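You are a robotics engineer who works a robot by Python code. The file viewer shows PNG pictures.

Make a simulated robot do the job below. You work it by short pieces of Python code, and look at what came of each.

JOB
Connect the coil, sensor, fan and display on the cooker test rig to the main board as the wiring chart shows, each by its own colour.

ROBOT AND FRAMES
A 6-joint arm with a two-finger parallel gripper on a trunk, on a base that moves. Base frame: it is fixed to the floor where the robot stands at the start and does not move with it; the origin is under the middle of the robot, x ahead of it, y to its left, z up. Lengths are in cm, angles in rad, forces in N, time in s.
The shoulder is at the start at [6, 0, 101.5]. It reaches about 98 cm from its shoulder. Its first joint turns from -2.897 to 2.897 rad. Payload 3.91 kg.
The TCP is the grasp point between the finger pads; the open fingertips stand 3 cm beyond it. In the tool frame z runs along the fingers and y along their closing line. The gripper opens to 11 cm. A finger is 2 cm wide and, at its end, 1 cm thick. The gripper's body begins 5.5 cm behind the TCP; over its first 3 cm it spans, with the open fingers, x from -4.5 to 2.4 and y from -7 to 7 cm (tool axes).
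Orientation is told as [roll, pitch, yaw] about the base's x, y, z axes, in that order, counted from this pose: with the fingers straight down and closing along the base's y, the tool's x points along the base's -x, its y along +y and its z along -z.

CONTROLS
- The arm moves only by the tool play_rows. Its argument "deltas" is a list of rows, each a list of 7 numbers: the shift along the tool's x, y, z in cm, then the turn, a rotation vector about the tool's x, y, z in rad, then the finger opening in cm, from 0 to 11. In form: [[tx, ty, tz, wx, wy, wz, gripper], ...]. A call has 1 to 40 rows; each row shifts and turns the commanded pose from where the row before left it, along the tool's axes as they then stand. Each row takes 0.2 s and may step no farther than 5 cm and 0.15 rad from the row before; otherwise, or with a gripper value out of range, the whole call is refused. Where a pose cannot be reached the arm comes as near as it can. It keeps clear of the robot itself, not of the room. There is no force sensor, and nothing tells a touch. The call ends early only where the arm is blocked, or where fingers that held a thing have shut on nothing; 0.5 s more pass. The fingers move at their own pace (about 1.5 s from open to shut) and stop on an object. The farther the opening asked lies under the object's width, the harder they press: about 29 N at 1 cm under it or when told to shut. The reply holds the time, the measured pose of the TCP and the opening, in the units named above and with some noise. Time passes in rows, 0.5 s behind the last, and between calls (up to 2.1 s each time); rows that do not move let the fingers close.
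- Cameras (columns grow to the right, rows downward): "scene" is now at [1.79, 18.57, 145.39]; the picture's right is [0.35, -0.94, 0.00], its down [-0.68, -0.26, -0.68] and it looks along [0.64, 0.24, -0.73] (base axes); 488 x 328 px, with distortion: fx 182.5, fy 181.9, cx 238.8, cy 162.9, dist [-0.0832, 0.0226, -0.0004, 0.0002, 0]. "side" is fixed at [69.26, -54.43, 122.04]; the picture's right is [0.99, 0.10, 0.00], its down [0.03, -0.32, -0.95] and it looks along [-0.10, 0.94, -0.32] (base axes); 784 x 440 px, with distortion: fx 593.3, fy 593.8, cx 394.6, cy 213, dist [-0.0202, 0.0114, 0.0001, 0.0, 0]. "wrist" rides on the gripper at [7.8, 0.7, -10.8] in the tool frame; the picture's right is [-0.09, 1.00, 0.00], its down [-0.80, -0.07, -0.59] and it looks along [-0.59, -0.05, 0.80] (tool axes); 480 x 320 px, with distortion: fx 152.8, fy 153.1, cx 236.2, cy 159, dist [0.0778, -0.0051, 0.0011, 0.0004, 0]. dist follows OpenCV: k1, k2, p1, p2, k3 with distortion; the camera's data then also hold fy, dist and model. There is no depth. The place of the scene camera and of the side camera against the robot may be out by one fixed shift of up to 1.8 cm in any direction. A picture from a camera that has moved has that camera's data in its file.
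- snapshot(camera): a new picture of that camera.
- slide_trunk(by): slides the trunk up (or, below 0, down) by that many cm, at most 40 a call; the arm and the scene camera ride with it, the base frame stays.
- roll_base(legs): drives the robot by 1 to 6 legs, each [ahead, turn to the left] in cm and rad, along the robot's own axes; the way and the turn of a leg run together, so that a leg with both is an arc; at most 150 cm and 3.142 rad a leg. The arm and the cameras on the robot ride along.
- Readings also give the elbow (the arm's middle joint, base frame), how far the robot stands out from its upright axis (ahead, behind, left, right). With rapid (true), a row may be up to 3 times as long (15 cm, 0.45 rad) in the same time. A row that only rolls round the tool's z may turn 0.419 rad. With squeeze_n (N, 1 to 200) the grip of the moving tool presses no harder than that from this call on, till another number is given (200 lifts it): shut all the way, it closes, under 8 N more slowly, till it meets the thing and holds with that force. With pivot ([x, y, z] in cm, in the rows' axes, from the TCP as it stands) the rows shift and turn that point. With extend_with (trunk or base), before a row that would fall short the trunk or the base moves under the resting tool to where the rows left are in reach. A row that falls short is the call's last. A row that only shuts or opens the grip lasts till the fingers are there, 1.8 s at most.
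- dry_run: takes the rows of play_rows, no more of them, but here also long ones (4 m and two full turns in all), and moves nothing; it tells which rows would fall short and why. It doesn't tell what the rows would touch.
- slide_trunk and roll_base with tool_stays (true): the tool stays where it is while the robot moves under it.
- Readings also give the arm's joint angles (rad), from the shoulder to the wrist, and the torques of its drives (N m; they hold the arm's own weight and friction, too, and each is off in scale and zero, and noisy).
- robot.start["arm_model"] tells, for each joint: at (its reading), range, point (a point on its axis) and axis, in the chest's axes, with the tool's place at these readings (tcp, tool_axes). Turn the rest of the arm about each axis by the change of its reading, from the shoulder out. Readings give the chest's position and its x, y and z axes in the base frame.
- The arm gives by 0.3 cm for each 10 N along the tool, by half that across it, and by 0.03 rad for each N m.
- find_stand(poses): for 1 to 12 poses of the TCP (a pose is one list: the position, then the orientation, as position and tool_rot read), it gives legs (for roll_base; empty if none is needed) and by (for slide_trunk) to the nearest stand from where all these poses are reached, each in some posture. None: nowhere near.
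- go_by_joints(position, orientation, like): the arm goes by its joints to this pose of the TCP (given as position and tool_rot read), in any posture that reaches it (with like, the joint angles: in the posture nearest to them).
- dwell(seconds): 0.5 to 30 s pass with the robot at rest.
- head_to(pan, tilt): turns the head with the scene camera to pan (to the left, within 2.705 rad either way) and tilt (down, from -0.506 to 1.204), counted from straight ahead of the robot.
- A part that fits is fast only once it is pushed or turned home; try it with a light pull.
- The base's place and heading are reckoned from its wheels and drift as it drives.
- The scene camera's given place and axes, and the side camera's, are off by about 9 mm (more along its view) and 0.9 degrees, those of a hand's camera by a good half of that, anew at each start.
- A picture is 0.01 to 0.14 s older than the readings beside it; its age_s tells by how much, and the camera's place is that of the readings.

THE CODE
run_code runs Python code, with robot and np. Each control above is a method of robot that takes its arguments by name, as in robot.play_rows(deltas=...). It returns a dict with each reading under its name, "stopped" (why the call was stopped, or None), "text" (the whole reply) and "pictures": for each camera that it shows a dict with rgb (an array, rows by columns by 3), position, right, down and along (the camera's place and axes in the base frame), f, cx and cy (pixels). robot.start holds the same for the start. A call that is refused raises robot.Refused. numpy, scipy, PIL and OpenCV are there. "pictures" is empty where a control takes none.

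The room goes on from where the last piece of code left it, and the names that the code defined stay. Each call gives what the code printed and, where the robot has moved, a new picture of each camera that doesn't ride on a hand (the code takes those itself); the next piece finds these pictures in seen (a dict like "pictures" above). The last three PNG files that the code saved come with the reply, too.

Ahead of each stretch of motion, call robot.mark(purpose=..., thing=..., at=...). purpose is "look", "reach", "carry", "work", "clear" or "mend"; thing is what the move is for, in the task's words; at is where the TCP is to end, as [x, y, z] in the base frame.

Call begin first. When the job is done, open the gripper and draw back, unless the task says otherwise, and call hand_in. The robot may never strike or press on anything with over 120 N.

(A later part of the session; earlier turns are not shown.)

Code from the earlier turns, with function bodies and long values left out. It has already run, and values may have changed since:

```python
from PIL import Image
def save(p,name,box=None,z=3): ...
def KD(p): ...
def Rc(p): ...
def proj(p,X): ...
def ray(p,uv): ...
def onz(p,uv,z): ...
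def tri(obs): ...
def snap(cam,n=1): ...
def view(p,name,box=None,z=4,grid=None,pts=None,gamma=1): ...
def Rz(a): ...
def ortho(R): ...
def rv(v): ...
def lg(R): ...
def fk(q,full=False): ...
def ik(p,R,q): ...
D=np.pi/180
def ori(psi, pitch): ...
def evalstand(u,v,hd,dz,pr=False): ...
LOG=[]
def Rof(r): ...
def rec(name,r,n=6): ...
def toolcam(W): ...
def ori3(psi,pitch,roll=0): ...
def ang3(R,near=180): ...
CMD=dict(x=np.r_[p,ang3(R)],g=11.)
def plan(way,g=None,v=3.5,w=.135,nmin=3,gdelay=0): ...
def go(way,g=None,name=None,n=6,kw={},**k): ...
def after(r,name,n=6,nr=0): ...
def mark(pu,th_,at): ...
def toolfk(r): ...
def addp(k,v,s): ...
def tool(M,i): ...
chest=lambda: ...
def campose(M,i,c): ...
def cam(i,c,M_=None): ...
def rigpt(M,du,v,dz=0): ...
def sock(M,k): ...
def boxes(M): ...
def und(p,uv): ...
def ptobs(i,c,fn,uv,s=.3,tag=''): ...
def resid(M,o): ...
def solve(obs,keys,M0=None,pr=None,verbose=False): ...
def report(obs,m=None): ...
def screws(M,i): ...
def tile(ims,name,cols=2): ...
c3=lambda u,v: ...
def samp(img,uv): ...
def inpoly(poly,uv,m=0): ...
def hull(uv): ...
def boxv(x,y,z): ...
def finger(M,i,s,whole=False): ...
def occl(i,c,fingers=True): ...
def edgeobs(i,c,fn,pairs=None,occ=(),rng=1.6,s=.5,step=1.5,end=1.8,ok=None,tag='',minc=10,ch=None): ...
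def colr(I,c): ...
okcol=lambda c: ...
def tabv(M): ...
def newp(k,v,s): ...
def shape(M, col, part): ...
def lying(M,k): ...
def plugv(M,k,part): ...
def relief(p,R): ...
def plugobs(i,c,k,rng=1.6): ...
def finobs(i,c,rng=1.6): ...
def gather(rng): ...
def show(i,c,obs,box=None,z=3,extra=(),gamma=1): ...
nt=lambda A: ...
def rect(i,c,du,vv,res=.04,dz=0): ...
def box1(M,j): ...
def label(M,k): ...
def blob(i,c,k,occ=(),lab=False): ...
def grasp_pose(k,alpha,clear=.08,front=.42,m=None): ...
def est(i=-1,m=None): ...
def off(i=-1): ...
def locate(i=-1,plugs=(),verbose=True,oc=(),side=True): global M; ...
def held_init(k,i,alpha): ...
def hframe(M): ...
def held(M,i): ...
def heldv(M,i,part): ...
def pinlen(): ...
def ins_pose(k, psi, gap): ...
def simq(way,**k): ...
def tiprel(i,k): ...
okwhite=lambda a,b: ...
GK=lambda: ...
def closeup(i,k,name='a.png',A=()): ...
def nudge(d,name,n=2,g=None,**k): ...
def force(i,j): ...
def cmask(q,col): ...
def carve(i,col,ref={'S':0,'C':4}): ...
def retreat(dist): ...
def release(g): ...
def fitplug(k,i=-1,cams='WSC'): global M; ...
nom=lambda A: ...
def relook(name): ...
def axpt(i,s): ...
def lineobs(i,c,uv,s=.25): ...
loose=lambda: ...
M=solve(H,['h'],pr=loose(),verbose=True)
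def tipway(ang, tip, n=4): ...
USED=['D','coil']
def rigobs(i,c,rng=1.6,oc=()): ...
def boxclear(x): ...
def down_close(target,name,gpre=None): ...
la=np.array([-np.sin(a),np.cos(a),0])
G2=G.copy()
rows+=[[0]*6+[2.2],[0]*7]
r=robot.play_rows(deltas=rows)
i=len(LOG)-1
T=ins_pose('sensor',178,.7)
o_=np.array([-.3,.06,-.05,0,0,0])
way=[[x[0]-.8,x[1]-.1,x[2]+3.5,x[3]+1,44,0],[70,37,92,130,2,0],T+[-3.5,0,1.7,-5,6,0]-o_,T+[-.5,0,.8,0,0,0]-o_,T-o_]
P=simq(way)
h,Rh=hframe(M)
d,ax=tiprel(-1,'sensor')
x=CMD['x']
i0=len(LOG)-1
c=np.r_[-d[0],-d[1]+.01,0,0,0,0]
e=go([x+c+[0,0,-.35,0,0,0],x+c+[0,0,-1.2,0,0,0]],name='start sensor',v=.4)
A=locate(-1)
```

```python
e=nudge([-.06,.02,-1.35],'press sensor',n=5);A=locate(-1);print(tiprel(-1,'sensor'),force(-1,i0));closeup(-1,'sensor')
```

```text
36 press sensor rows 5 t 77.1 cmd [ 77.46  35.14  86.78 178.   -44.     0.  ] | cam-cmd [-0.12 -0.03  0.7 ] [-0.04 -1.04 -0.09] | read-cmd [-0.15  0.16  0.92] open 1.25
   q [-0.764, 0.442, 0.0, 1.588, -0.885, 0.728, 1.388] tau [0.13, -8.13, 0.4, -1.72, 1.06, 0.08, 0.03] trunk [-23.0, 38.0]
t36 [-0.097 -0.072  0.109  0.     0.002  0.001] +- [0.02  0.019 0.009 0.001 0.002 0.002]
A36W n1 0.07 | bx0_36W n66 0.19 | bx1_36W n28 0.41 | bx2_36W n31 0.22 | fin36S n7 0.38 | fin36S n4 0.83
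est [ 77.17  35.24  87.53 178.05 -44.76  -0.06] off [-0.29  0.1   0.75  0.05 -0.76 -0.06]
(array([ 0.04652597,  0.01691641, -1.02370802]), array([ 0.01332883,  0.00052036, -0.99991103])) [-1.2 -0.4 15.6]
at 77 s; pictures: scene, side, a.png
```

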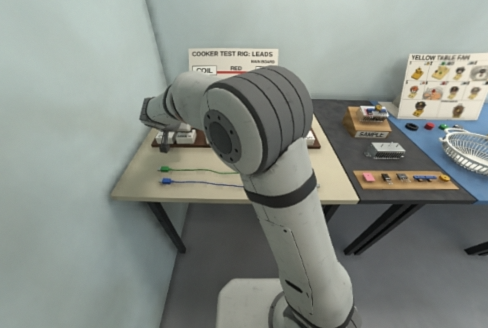

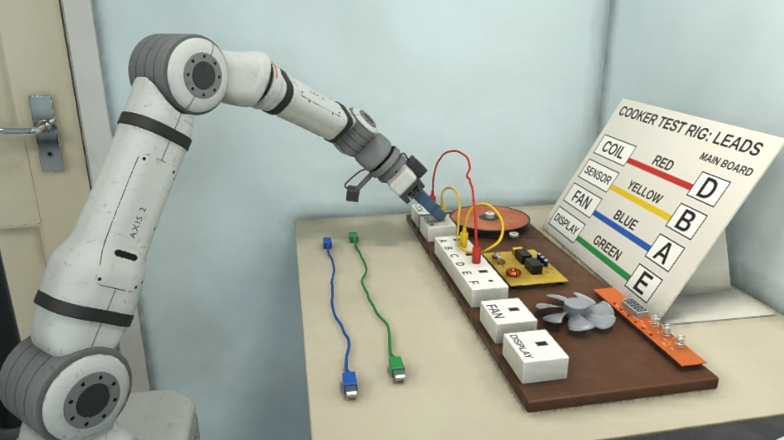

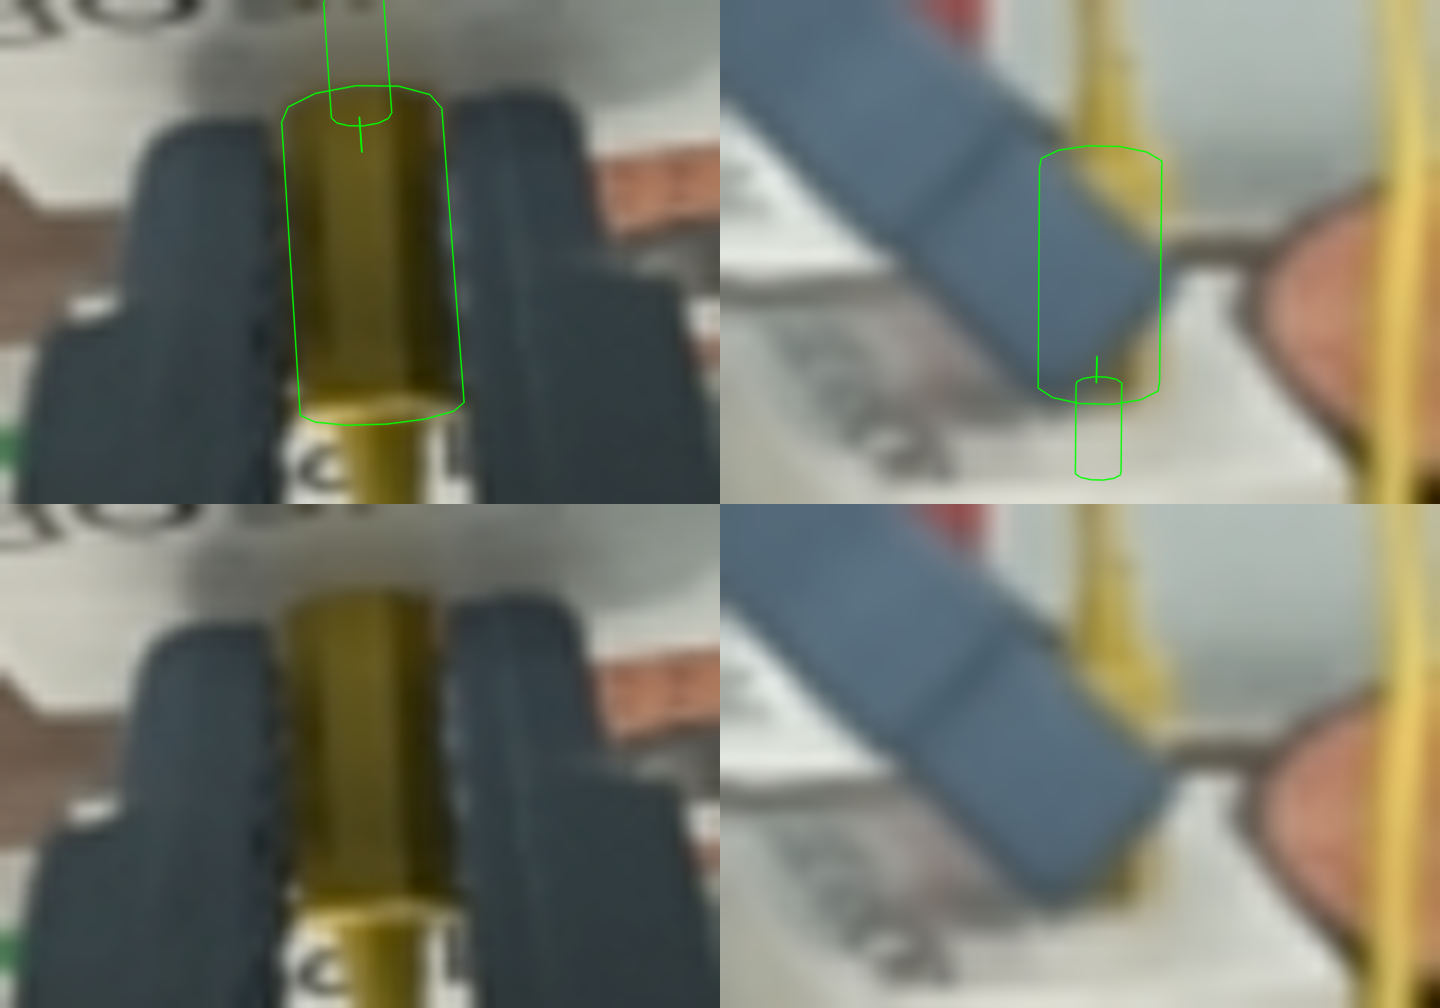

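```python
mark('work','light pull on yellow plug in sensor socket',est())
e=nudge([0,0,1.08],'pull sensor',n=3);A=locate(-1);print(tiprel(-1,'sensor'),force(-1,i0));closeup(-1,'sensor');view(e['S'],'b.png',(410,140,520,280),8,10);view(e['W'],'c.png',(0,80,260,210),5,10)
```

```text
37 pull sensor rows 3 t 77.9 cmd [ 77.46  35.14  87.86 178.   -44.     0.  ] | cam-cmd [-0.18 -0.07 -0.35] [ 0.12 -0.12  0.03] | read-cmd [-0.11  0.17 -0.12] open 1.25
   q [-0.761, 0.44, 0.0, 1.581, -0.857, 0.735, 1.36] tau [1.26, -19.46, 0.43, -8.13, -0.44, 0.46, -0.04] trunk [-23.0, 38.0]
t37 [-0.022  0.017 -0.026  0.     0.001  0.003] +- [0.02  0.019 0.009 0.001 0.002 0.002]
A37W n1 0.12 | bx0_37W n68 0.24 | bx1_37W n27 0.37 | bx2_37W n33 0.23 | fin37S n8 0.33 | fin37S n6 0.95
est [ 77.2   35.24  87.55 178.14 -44.07  -0.02] off [-0.26  0.1  -0.31  0.14 -0.07 -0.02]
(array([ 0.02494571,  0.01720053, -1.02385002]), array([ 0.0011524 ,  0.00026513, -0.9999993 ])) [ 1.5  3.  -1. ]
at 78 s; pictures: scene, side, a.png, b.png, c.png
```

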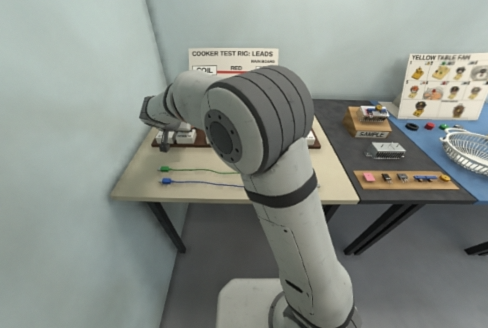

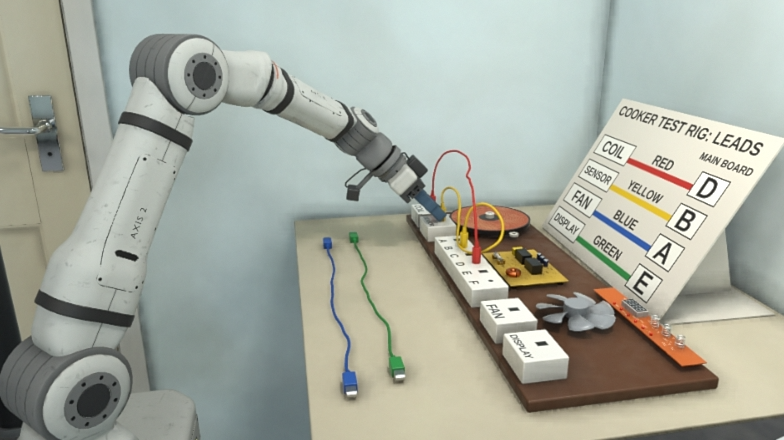

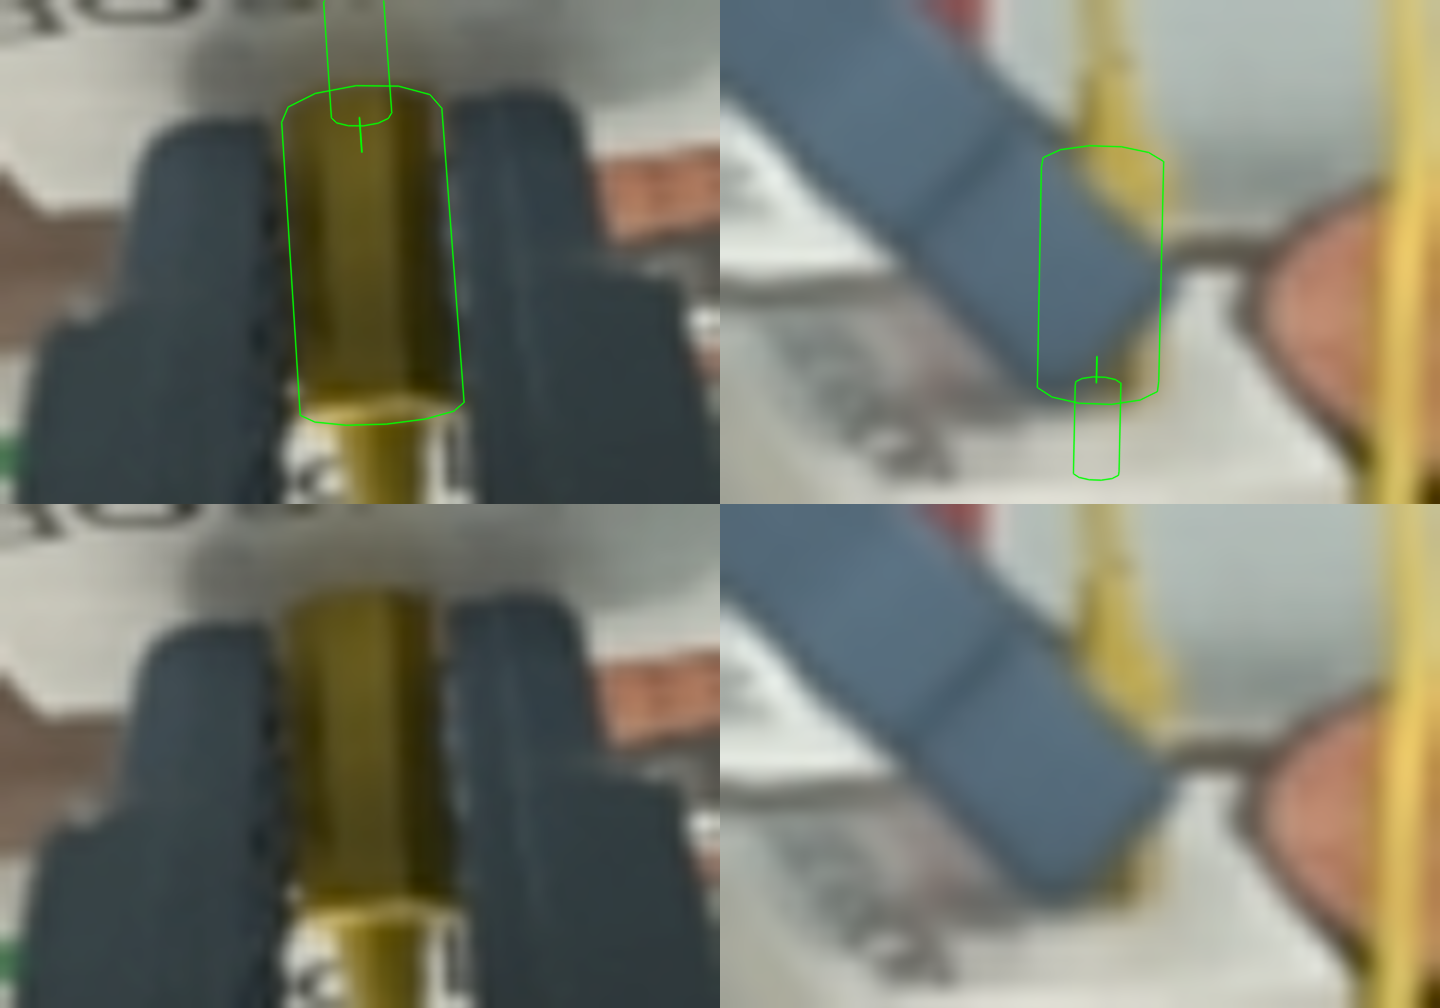

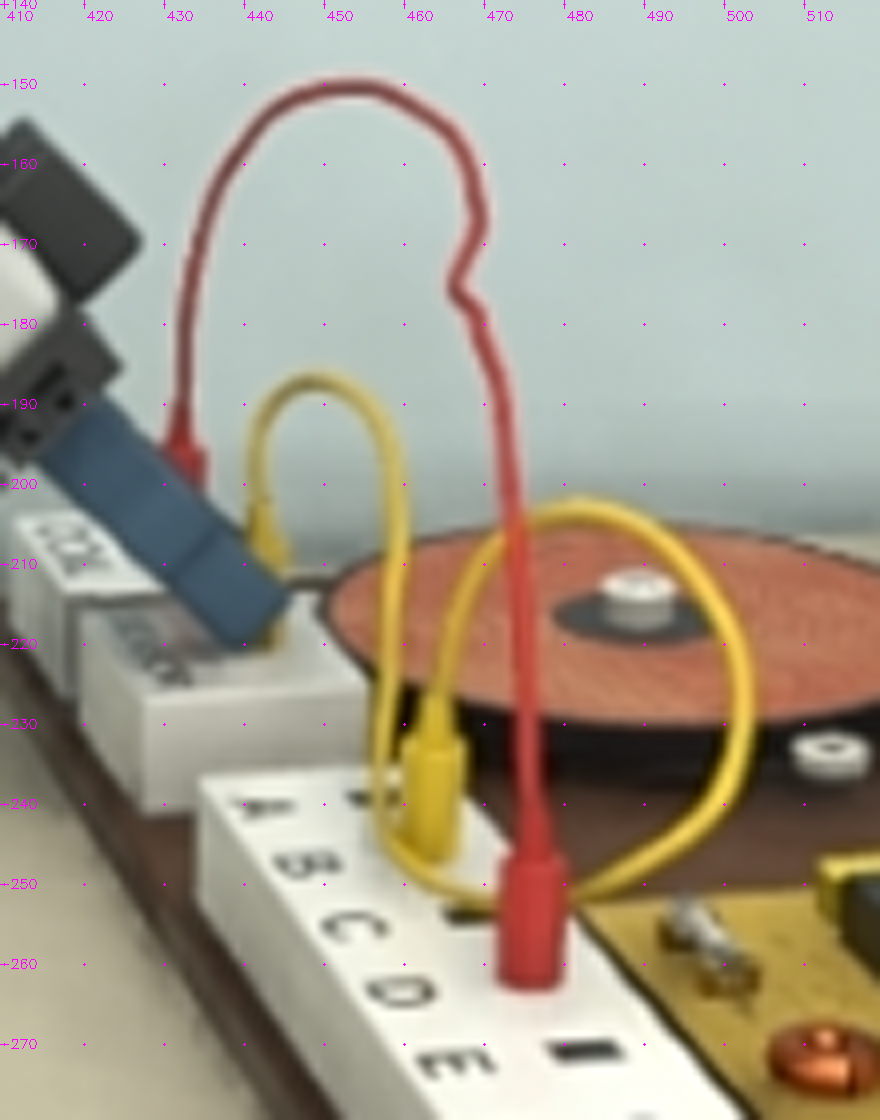

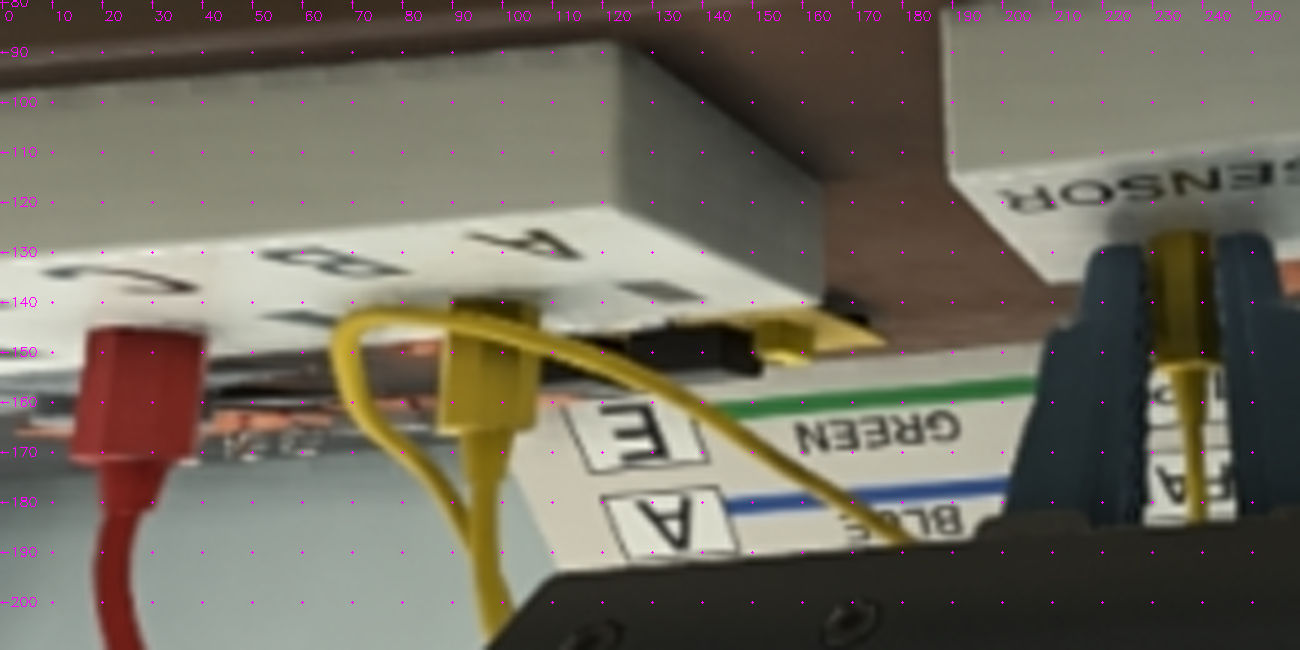

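```python
G=grasp_pose('bL',30,.08,.7);print(G.round(2))
o_=np.array([-.25,-.05,-.08,0,0,0])
way=[retreat(5),[63,34,92,135,5,0],G-o_+[.6,-.3,5,3,-3,0],G-o_+[0,0,1.8,0,0,0]]
P=simq(way)
mark('clear','yellow plug in sensor socket',way[0]);release(2.6)
mark('reach','blue lead, left plug',G)
e=go(way,name='pre bL');A=locate(-1,['bL','gL']);B=fitplug('bL',-1,'W');i=len(LOG)-1
G=grasp_pose('bL',30,.08,.7);print('to go',(G-est()).round(2))
Image.fromarray(show(i,'W',A+B,(140,40,480,220),4)).save('a.png');view(e['S'],'b.png',(410,140,520,280),8,10)
```

```text
[57.25 34.48 82.42 89.55 60.    0.  ]
rows 22 margin 0.37 min|q6| 0.74 max dq 0.21 max v 42.8 max u 79.5 min z 81.93 min z over rig 86.07 end q [-0.52  0.19  0.    2.2   1.55  0.84  0.91]
open 2.57 None
38 pre bL rows 22 t 83.7 cmd [57.5  34.53 84.3  89.55 60.    0.  ] | cam-cmd [-0.14  0.   -0.23] [ 0.04  0.15 -0.3 ] | read-cmd [-0.23  0.15 -0.19] open 2.57
   q [-0.524, 0.188, 0.0, 2.208, 1.566, 0.831, 0.894] tau [0.03, -12.68, 0.29, -8.25, 0.48, 0.68, 0.05] trunk [-23.0, 38.0]
t38 [ 0.097 -0.039 -0.133  0.    -0.001 -0.002] +- [0.014 0.028 0.038 0.003 0.002 0.002]
bx0_38W n40 0.13 | bL38W n22 0.35 | bLm38W n4 0.51 | gL38W n29 0.26 | gLm38W n4 0.37
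est [57.26 34.69 84.05 89.5  60.15 -0.24] off [-0.24  0.16 -0.25 -0.05  0.15 -0.24]
bL [57.281 38.264  1.543] +- [0.021 0.022 0.014]
bL38W n22 0.28 | bLm38W n3 0.47
to go [-0.09 -0.22 -1.63 -1.09 -0.15  0.24]
at 84 s; pictures: scene, side, a.png, b.png
```

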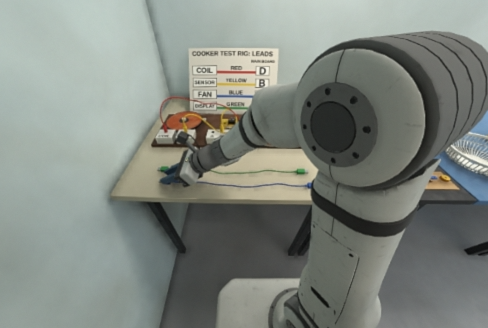

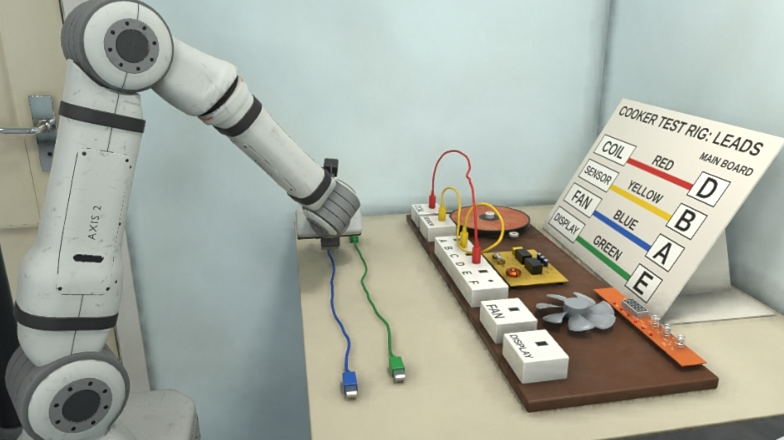

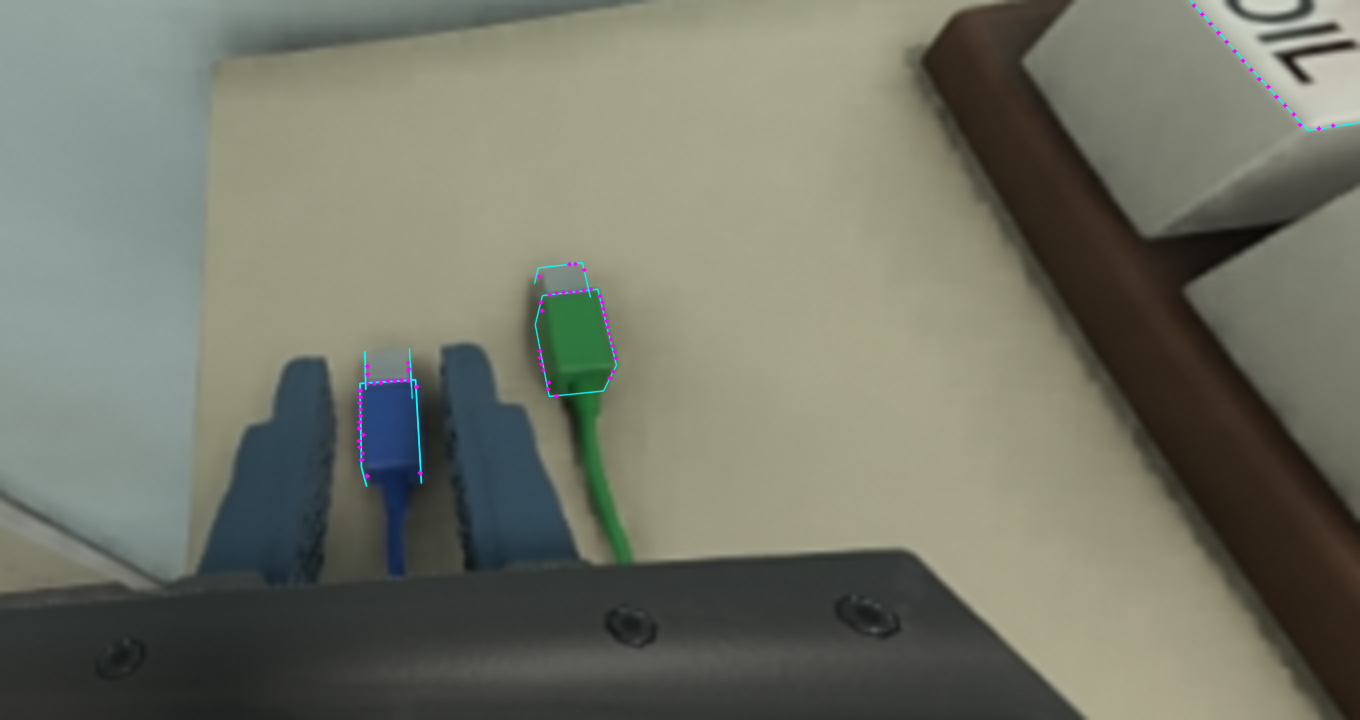

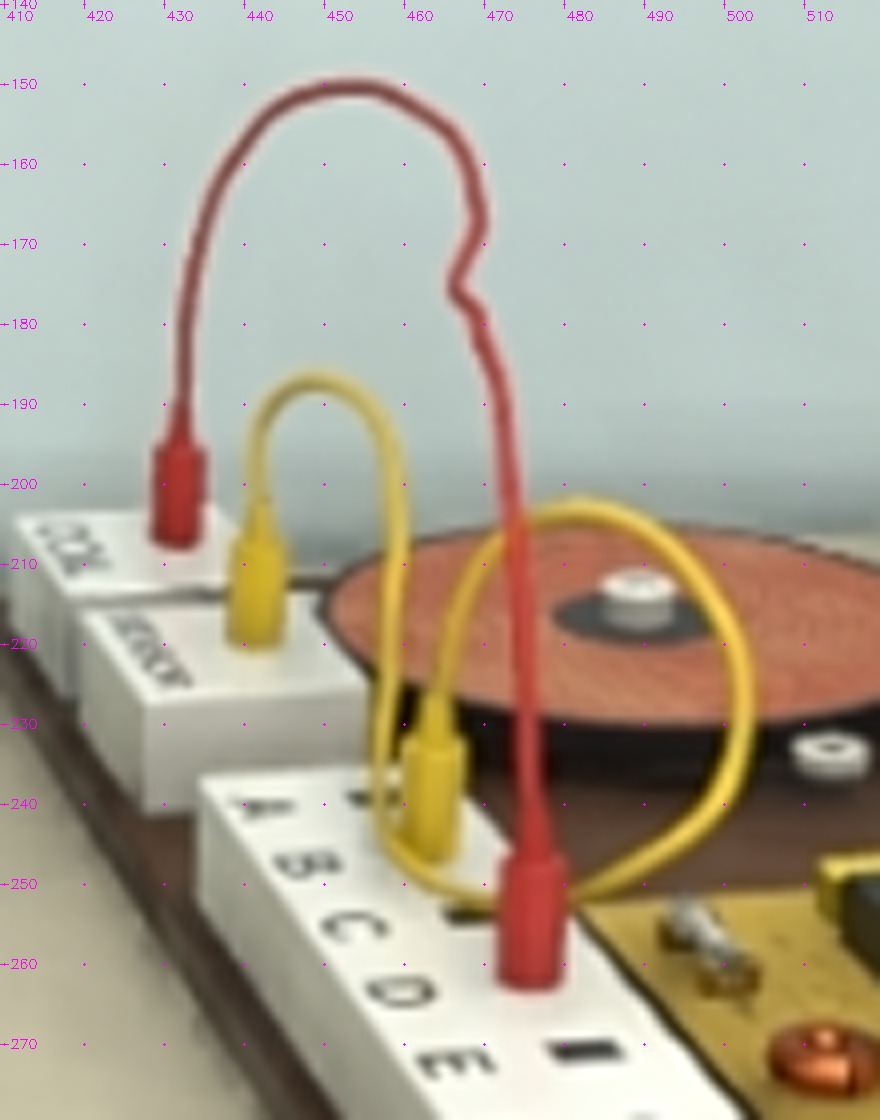

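```python
M['bL'][2]=89.2*D;G=grasp_pose('bL',30,.06,.7);d=G-est();d[4:]=0;print(d)
e=down_close(CMD['x']+d,'grip bL',2.2);A=locate(-1,['gL']);i=len(LOG)-1;print((G-est()).round(2),force(-1,-2))
held_init('bL',i,30)
tile([show(i,'W',[],(205,100,270,170),11,E,gamma=.7) for E in([heldv(M,i,0),heldv(M,i,1)],[])],'a.png')
```

```text
[-0.03684307 -0.21959318 -1.65283304 -0.30438342  0.          0.        ]
39 grip bL rows 5 t 85.5 cmd [57.46 34.31 82.64 89.25 60.    0.  ] | cam-cmd [ 0.1  -0.13 -0.18] [-0.29  0.03 -0.26] | read-cmd [ 0.01  0.26 -0.18] open 1.48
   q [-0.52, 0.218, 0.0, 2.227, 1.616, 0.827, 0.827] tau [0.24, -12.86, 0.08, -7.44, 0.52, 0.7, 0.02] trunk [-23.0, 38.0]
t39 [-0.039 -0.032 -0.057 -0.     0.001  0.001] +- [0.021 0.039 0.05  0.003 0.002 0.003]
bx0_39W n12 0.17 | gL39W n30 0.23 | gLm39W n5 0.23
est [57.33 34.51 82.43 89.03 60.12 -0.17] off [-0.13  0.2  -0.21 -0.22  0.12 -0.17]
[-0.11 -0.04 -0.03  0.17 -0.12  0.17] [ 0.5  1.3 -0.2]
h [0.303 0.    4.156 0.524 0.   ]
at 86 s; pictures: scene, side, a.png
```

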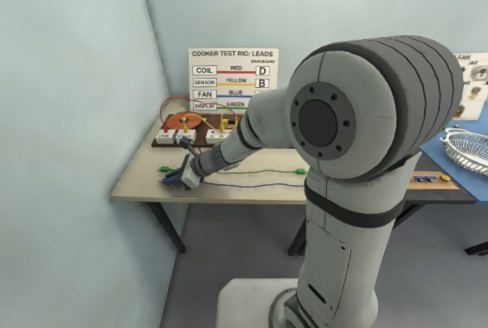

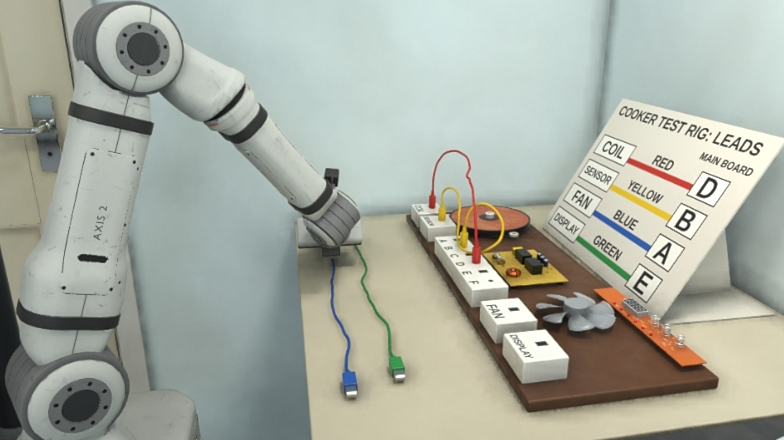

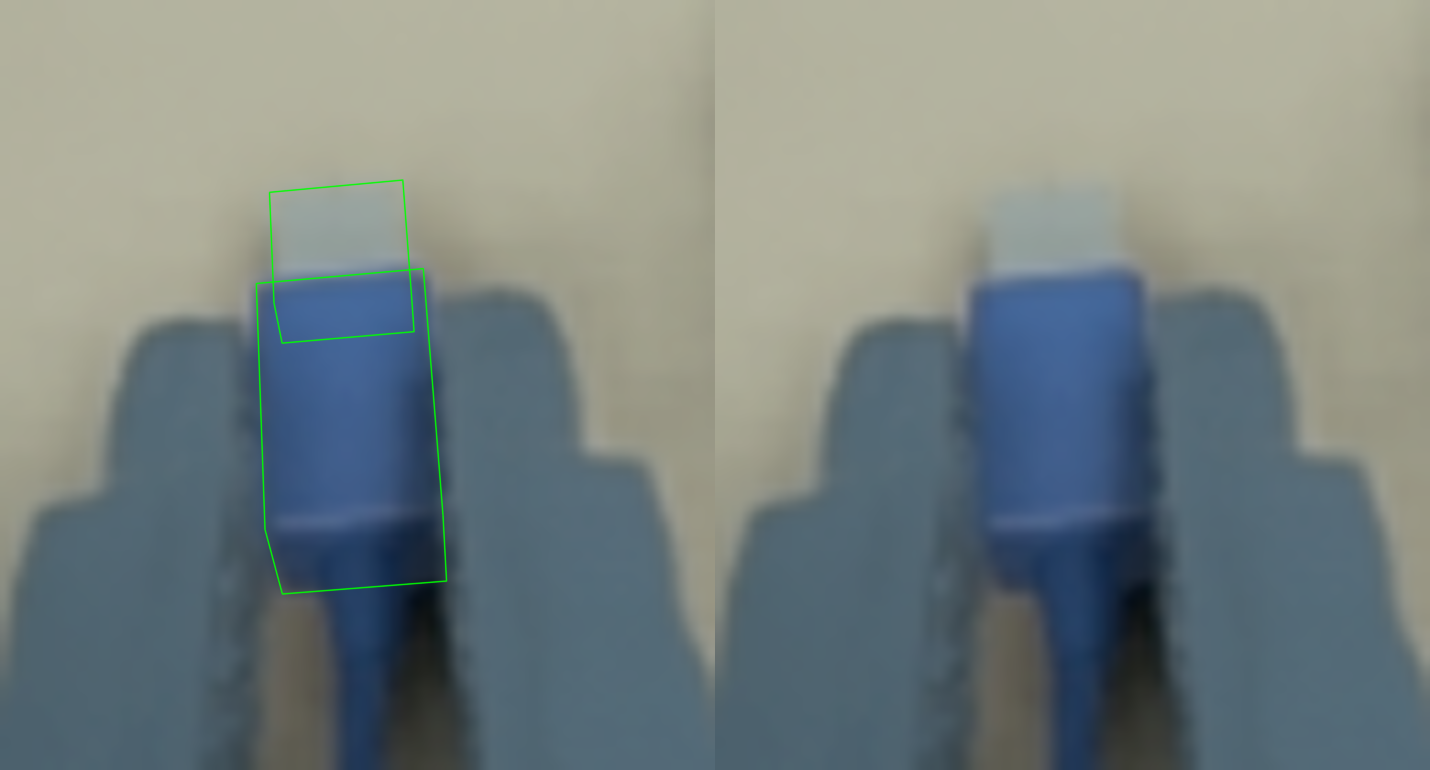

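```python
yawrig=M['rig'][1]/D
T=ins_pose('A',90+yawrig,.55);print(T.round(2))
o_=np.array([-.25,0,-.05,0,0,0]);x=CMD['x']
way=[[x[0]+.4,x[1]-.3,x[2]+3.5,x[3],56,0],[65,29,92,90,5,0],T+[-8,.3,1.2,0,3,0]-o_,T+[-3.3,0,0,0,0,0]-o_]
P=simq(way);simq([T])
mark('carry','blue lead plug to main board socket A',ins_pose('A',90+yawrig,-pinlen()))
e=go(way,name='front A');e=relook('front A 2');A=locate(-1);print(tiprel(-1,'A'));i=len(LOG)-1
Image.fromarray(show(i,'W',A,(60,0,420,220),4,[heldv(M,i,0),heldv(M,i,1)])).save('a.png');Image.fromarray(show(i,'S',A,(380,130,520,280),7,[heldv(M,i,0),heldv(M,i,1)])).save('b.png')
tile([show(i,'W',[],(205,100,270,170),11,E,gamma=.7) for E in([heldv(M,i,0),heldv(M,i,1)],[])],'c.png')
```

```text
[ 79.36  26.22  90.11  90.68 -30.     0.  ]
rows 15 margin 0.24 min|q6| 0.79 max dq 0.28 max v 42.1 max u 82.4 min z 81.62 min z over rig 87.06 end q [-0.63  0.7   0.    0.99 -0.42  1.76  2.19]
rows 14 margin 0.19 min|q6| 0.76 max dq 0.26 max v 42.1 max u 85.4 min z 80.42 min z over rig 85.09 end q [-0.6   0.8   0.    0.82 -0.44  1.82  2.13]
40 front A rows 15 t 88.9 cmd [ 76.31  26.22  90.16  90.68 -30.     0.  ] | cam-cmd [-0.02  0.13 -0.35] [-0.09  0.32 -0.18] | read-cmd [-0.15  0.01 -0.19] open 1.48
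   q [-0.63, 0.7, 0.0, 0.997, -0.417, 1.758, 2.199] tau [-0.33, -23.65, 0.41, -8.66, -0.47, 0.3, 0.07] trunk [-23.0, 38.0]
t41 [ 0.043 -0.05  -0.004  0.002 -0.     0.002] +- [0.018 0.018 0.026 0.002 0.003 0.002]
A41W n1 0.08 | bx1_41W n31 0.31 | bx2_41W n36 0.53 | bx3_41W n2 0.37 | fin41S n7 0.57 | fin41S n6 0.39
est [ 76.13  26.32  89.88  90.57 -29.7    0.01] off [-0.17  0.1  -0.28 -0.11  0.3   0.01]
(array([-3.22869151,  0.12232441,  0.30949535]), array([-0.00026332,  0.00516177, -0.99998664]))
at 89 s; pictures: scene, side, a.png, b.png, c.png
```

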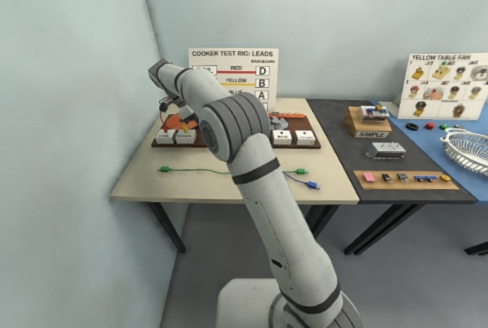

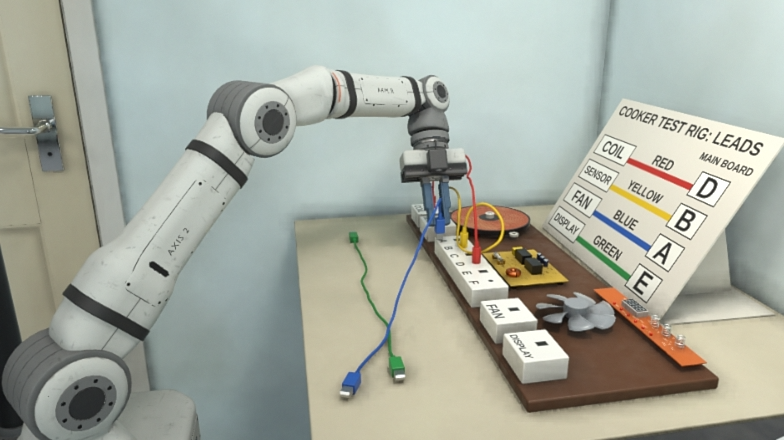

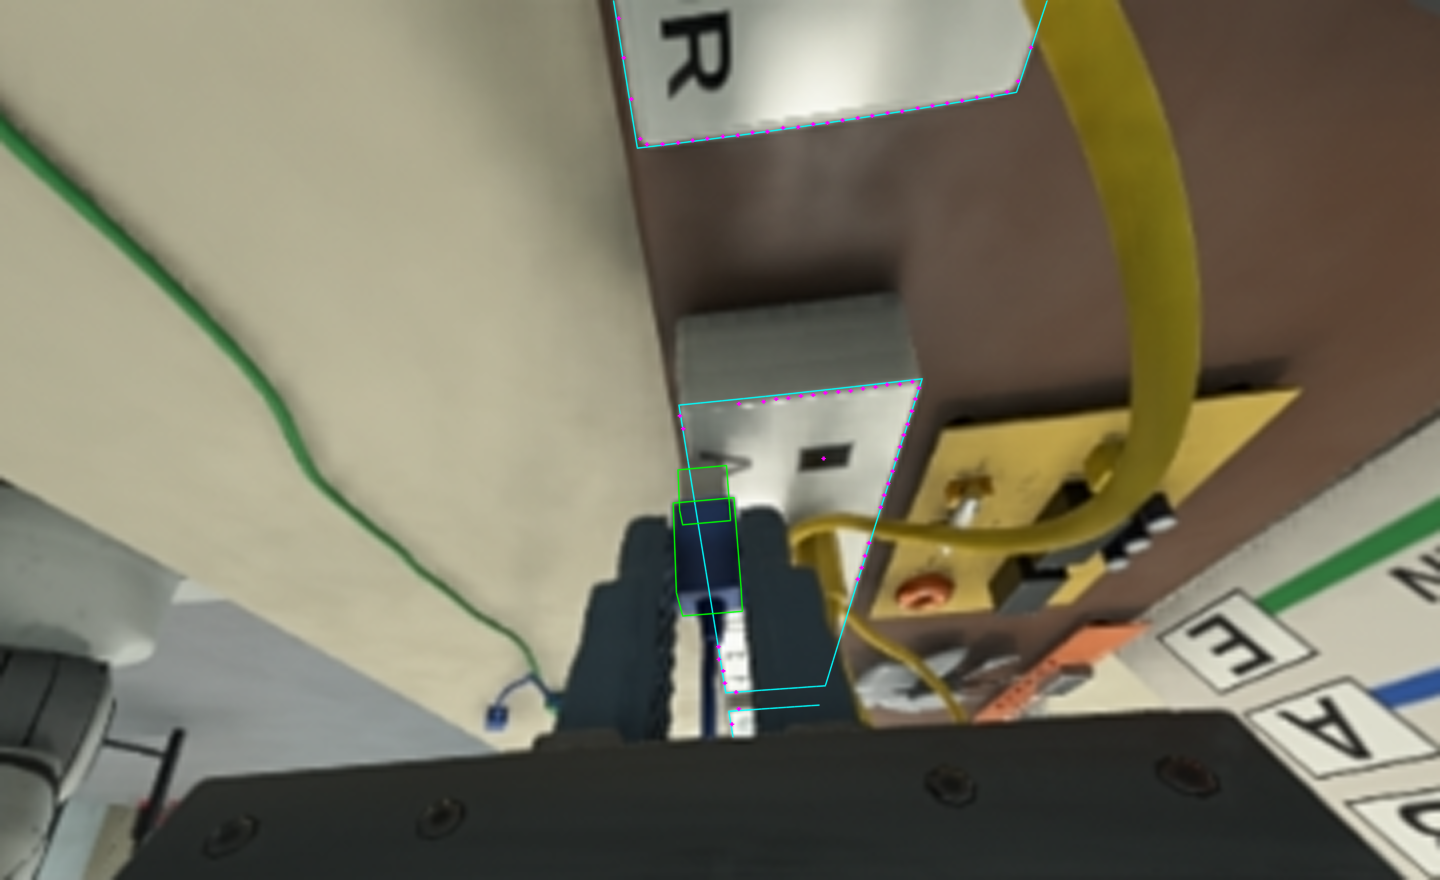

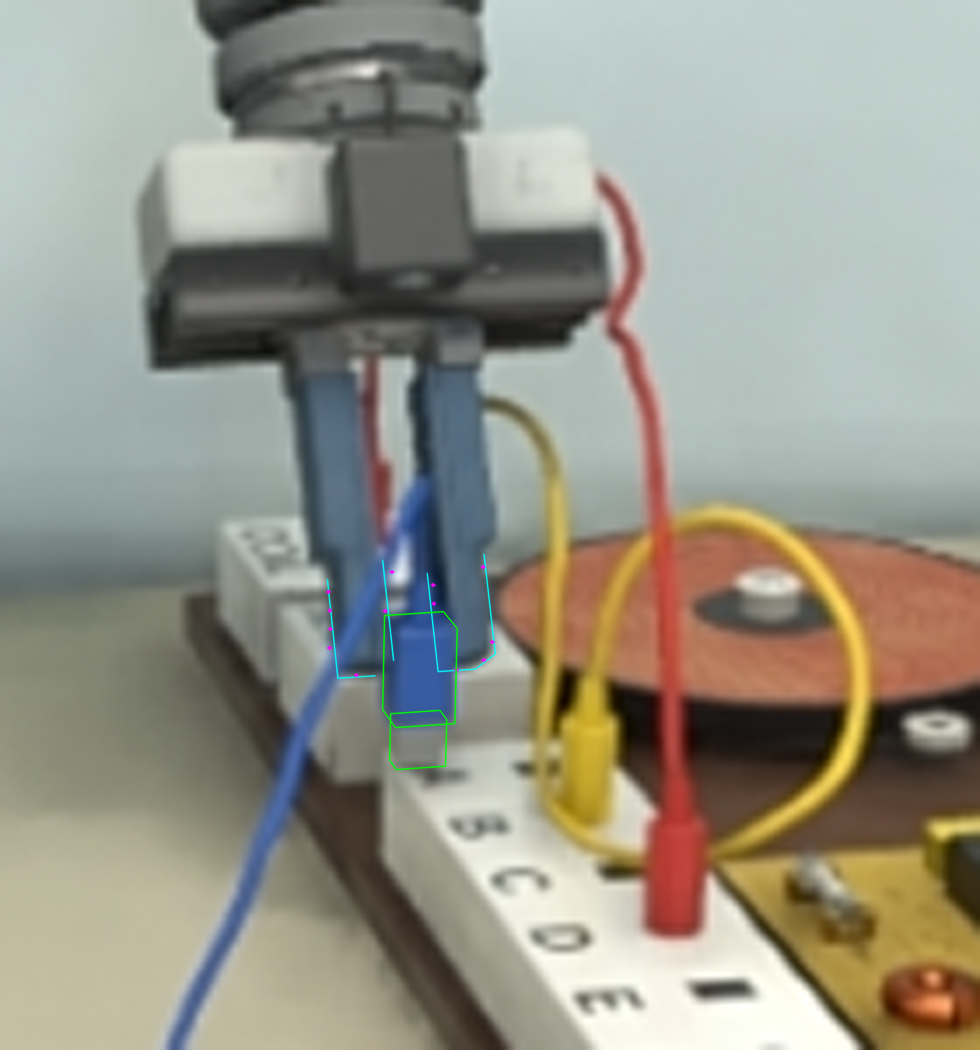

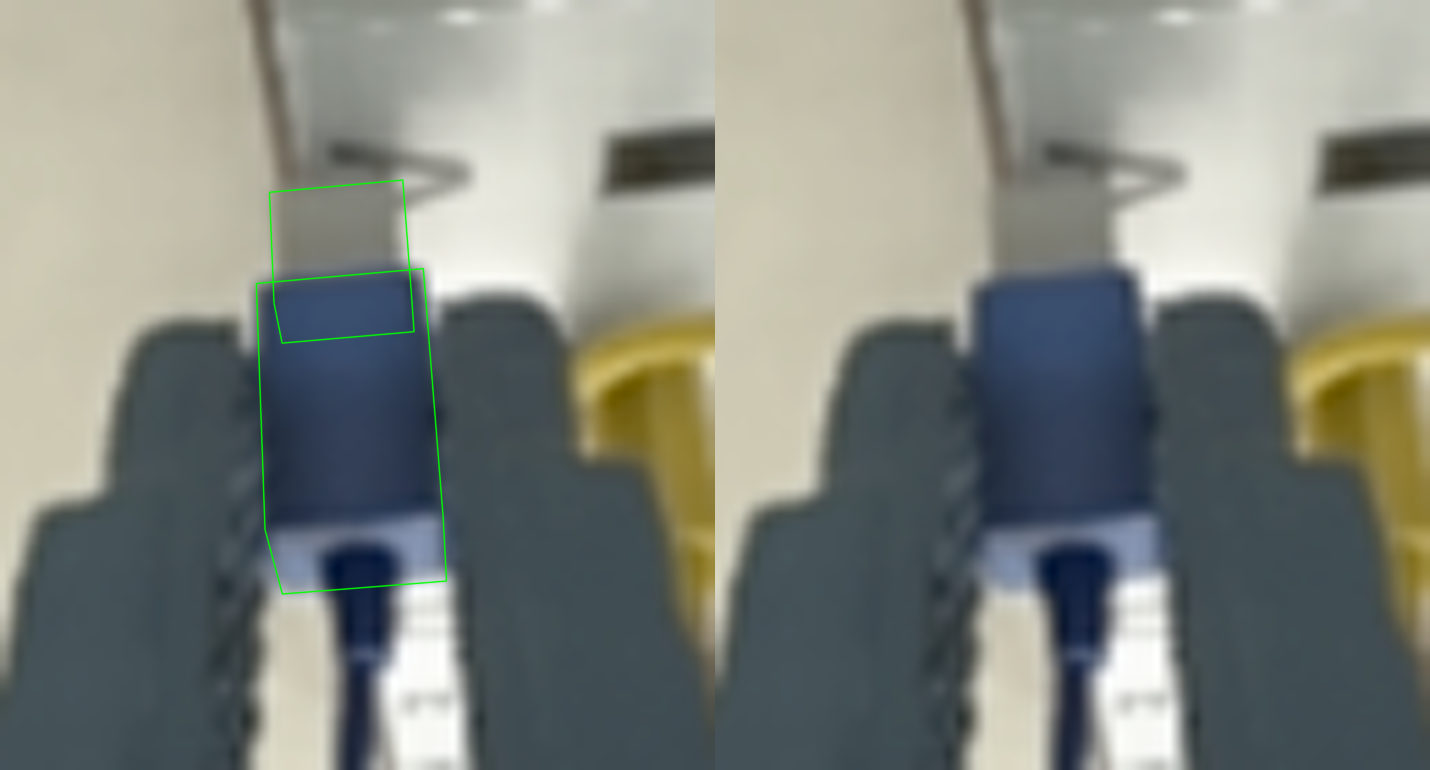

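```python
def curve3(i,wpts,spts,j=None):
    sp=np.array(spts,float);t=np.linspace(0,len(sp)-1,300);sp=np.c_[np.interp(t,range(len(sp)),sp[:,0]),np.interp(t,range(len(sp)),sp[:,1])]
    W,S=cam(i,'W'),cam(j or i,'S');out=[]
    for w in wpts:
        X=W['position']+np.outer(np.arange(2,30,.03),ray(W,w)[0]);dd=np.linalg.norm(proj(S,X)[:,None]-sp[None],axis=2).min(1);out.append(np.r_[X[dd.argmin()]-sock(M,'A'),dd.min()])
    return np.array(out).round(2)
sp=[(464,251),(459,247.5),(457,241),(457.3,228),(458,217),(459.2,205),(458,196),(454,189),(448,187)]
print(curve3(37,[(85,143),(100,146.5),(115,151),(125,155),(135,159.5),(145,164.5),(160,174),(175,184)],sp))
print((finger(M,41,1)-sock(M,'A')).round(2)[1::2],(heldv(M,41,0)-sock(M,'A')).round(2)[4:])
```

```text
[[-0.89 -3.7   0.44  0.09]
 [-0.72 -2.42  0.85  0.06]
 [-0.39 -1.26  1.32  0.12]
 [-0.17 -0.45  1.75  0.07]
 [ 0.09  0.37  2.23  0.09]
 [ 0.34  1.22  2.78  0.08]
 [ 0.79  2.51  3.83  0.14]
 [ 1.29  3.85  4.96  0.13]]
[[-2.41 -0.42  3.26]
 [-1.44 -0.41  3.26]
 [-2.43  1.35  2.26]
 [-1.46  1.36  2.26]] [[-2.47 -0.53  1.55]
 [-2.48  0.78  1.55]
 [-3.98 -0.54  1.55]
 [-3.99  0.76  1.55]]
at 89 s; pictures: none, as the robot has not moved
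```

```python
d,ax=tiprel(-1,'A');i0=len(LOG)-1
e=nudge([-d[0],-d[1],-.05],'mouth A',n=6,v=1);A=locate(-1);print(tiprel(-1,'A'),force(-1,i0));i=len(LOG)-1
closeup(-1,'A');Image.fromarray(show(i,'W',A,(60,0,420,220),4,[heldv(M,i,0),heldv(M,i,1)])).save('b.png');view(e['S'],'c.png',(380,130,520,280),7)
```

```text
42 mouth A rows 6 t 90.6 cmd [ 79.54  26.1   90.11  90.68 -30.     0.  ] | cam-cmd [-0.03 -0.11 -0.11] [-0.15  0.26 -0.12] | read-cmd [ 0.05 -0.01  0.03] open 1.48
   q [-0.599, 0.792, 0.0, 0.824, -0.433, 1.815, 2.136] tau [0.22, -23.89, 0.3, -9.47, -0.49, 0.31, -0.03] trunk [-23.0, 38.0]
t42 [ 0.021 -0.049 -0.007  0.001 -0.001 -0.   ] +- [0.02  0.022 0.037 0.002 0.003 0.002]
A42W n1 0.17 | bx1_42W n22 0.11 | bx2_42W n27 0.58 | bx3_42W n3 0.15 | fin42S n3 0.53 | fin42S n2 0.76
est [ 79.36  26.12  90.11  90.52 -29.63  -0.17] off [-0.18  0.02  0.   -0.16  0.37 -0.17]
(array([ 0.00865947, -0.07046037,  0.5390121 ]), array([ 0.00287343,  0.00653698, -0.99997451])) [-0.4  0.1 -0.7]
at 91 s; pictures: scene, side, a.png, b.png, c.png
```

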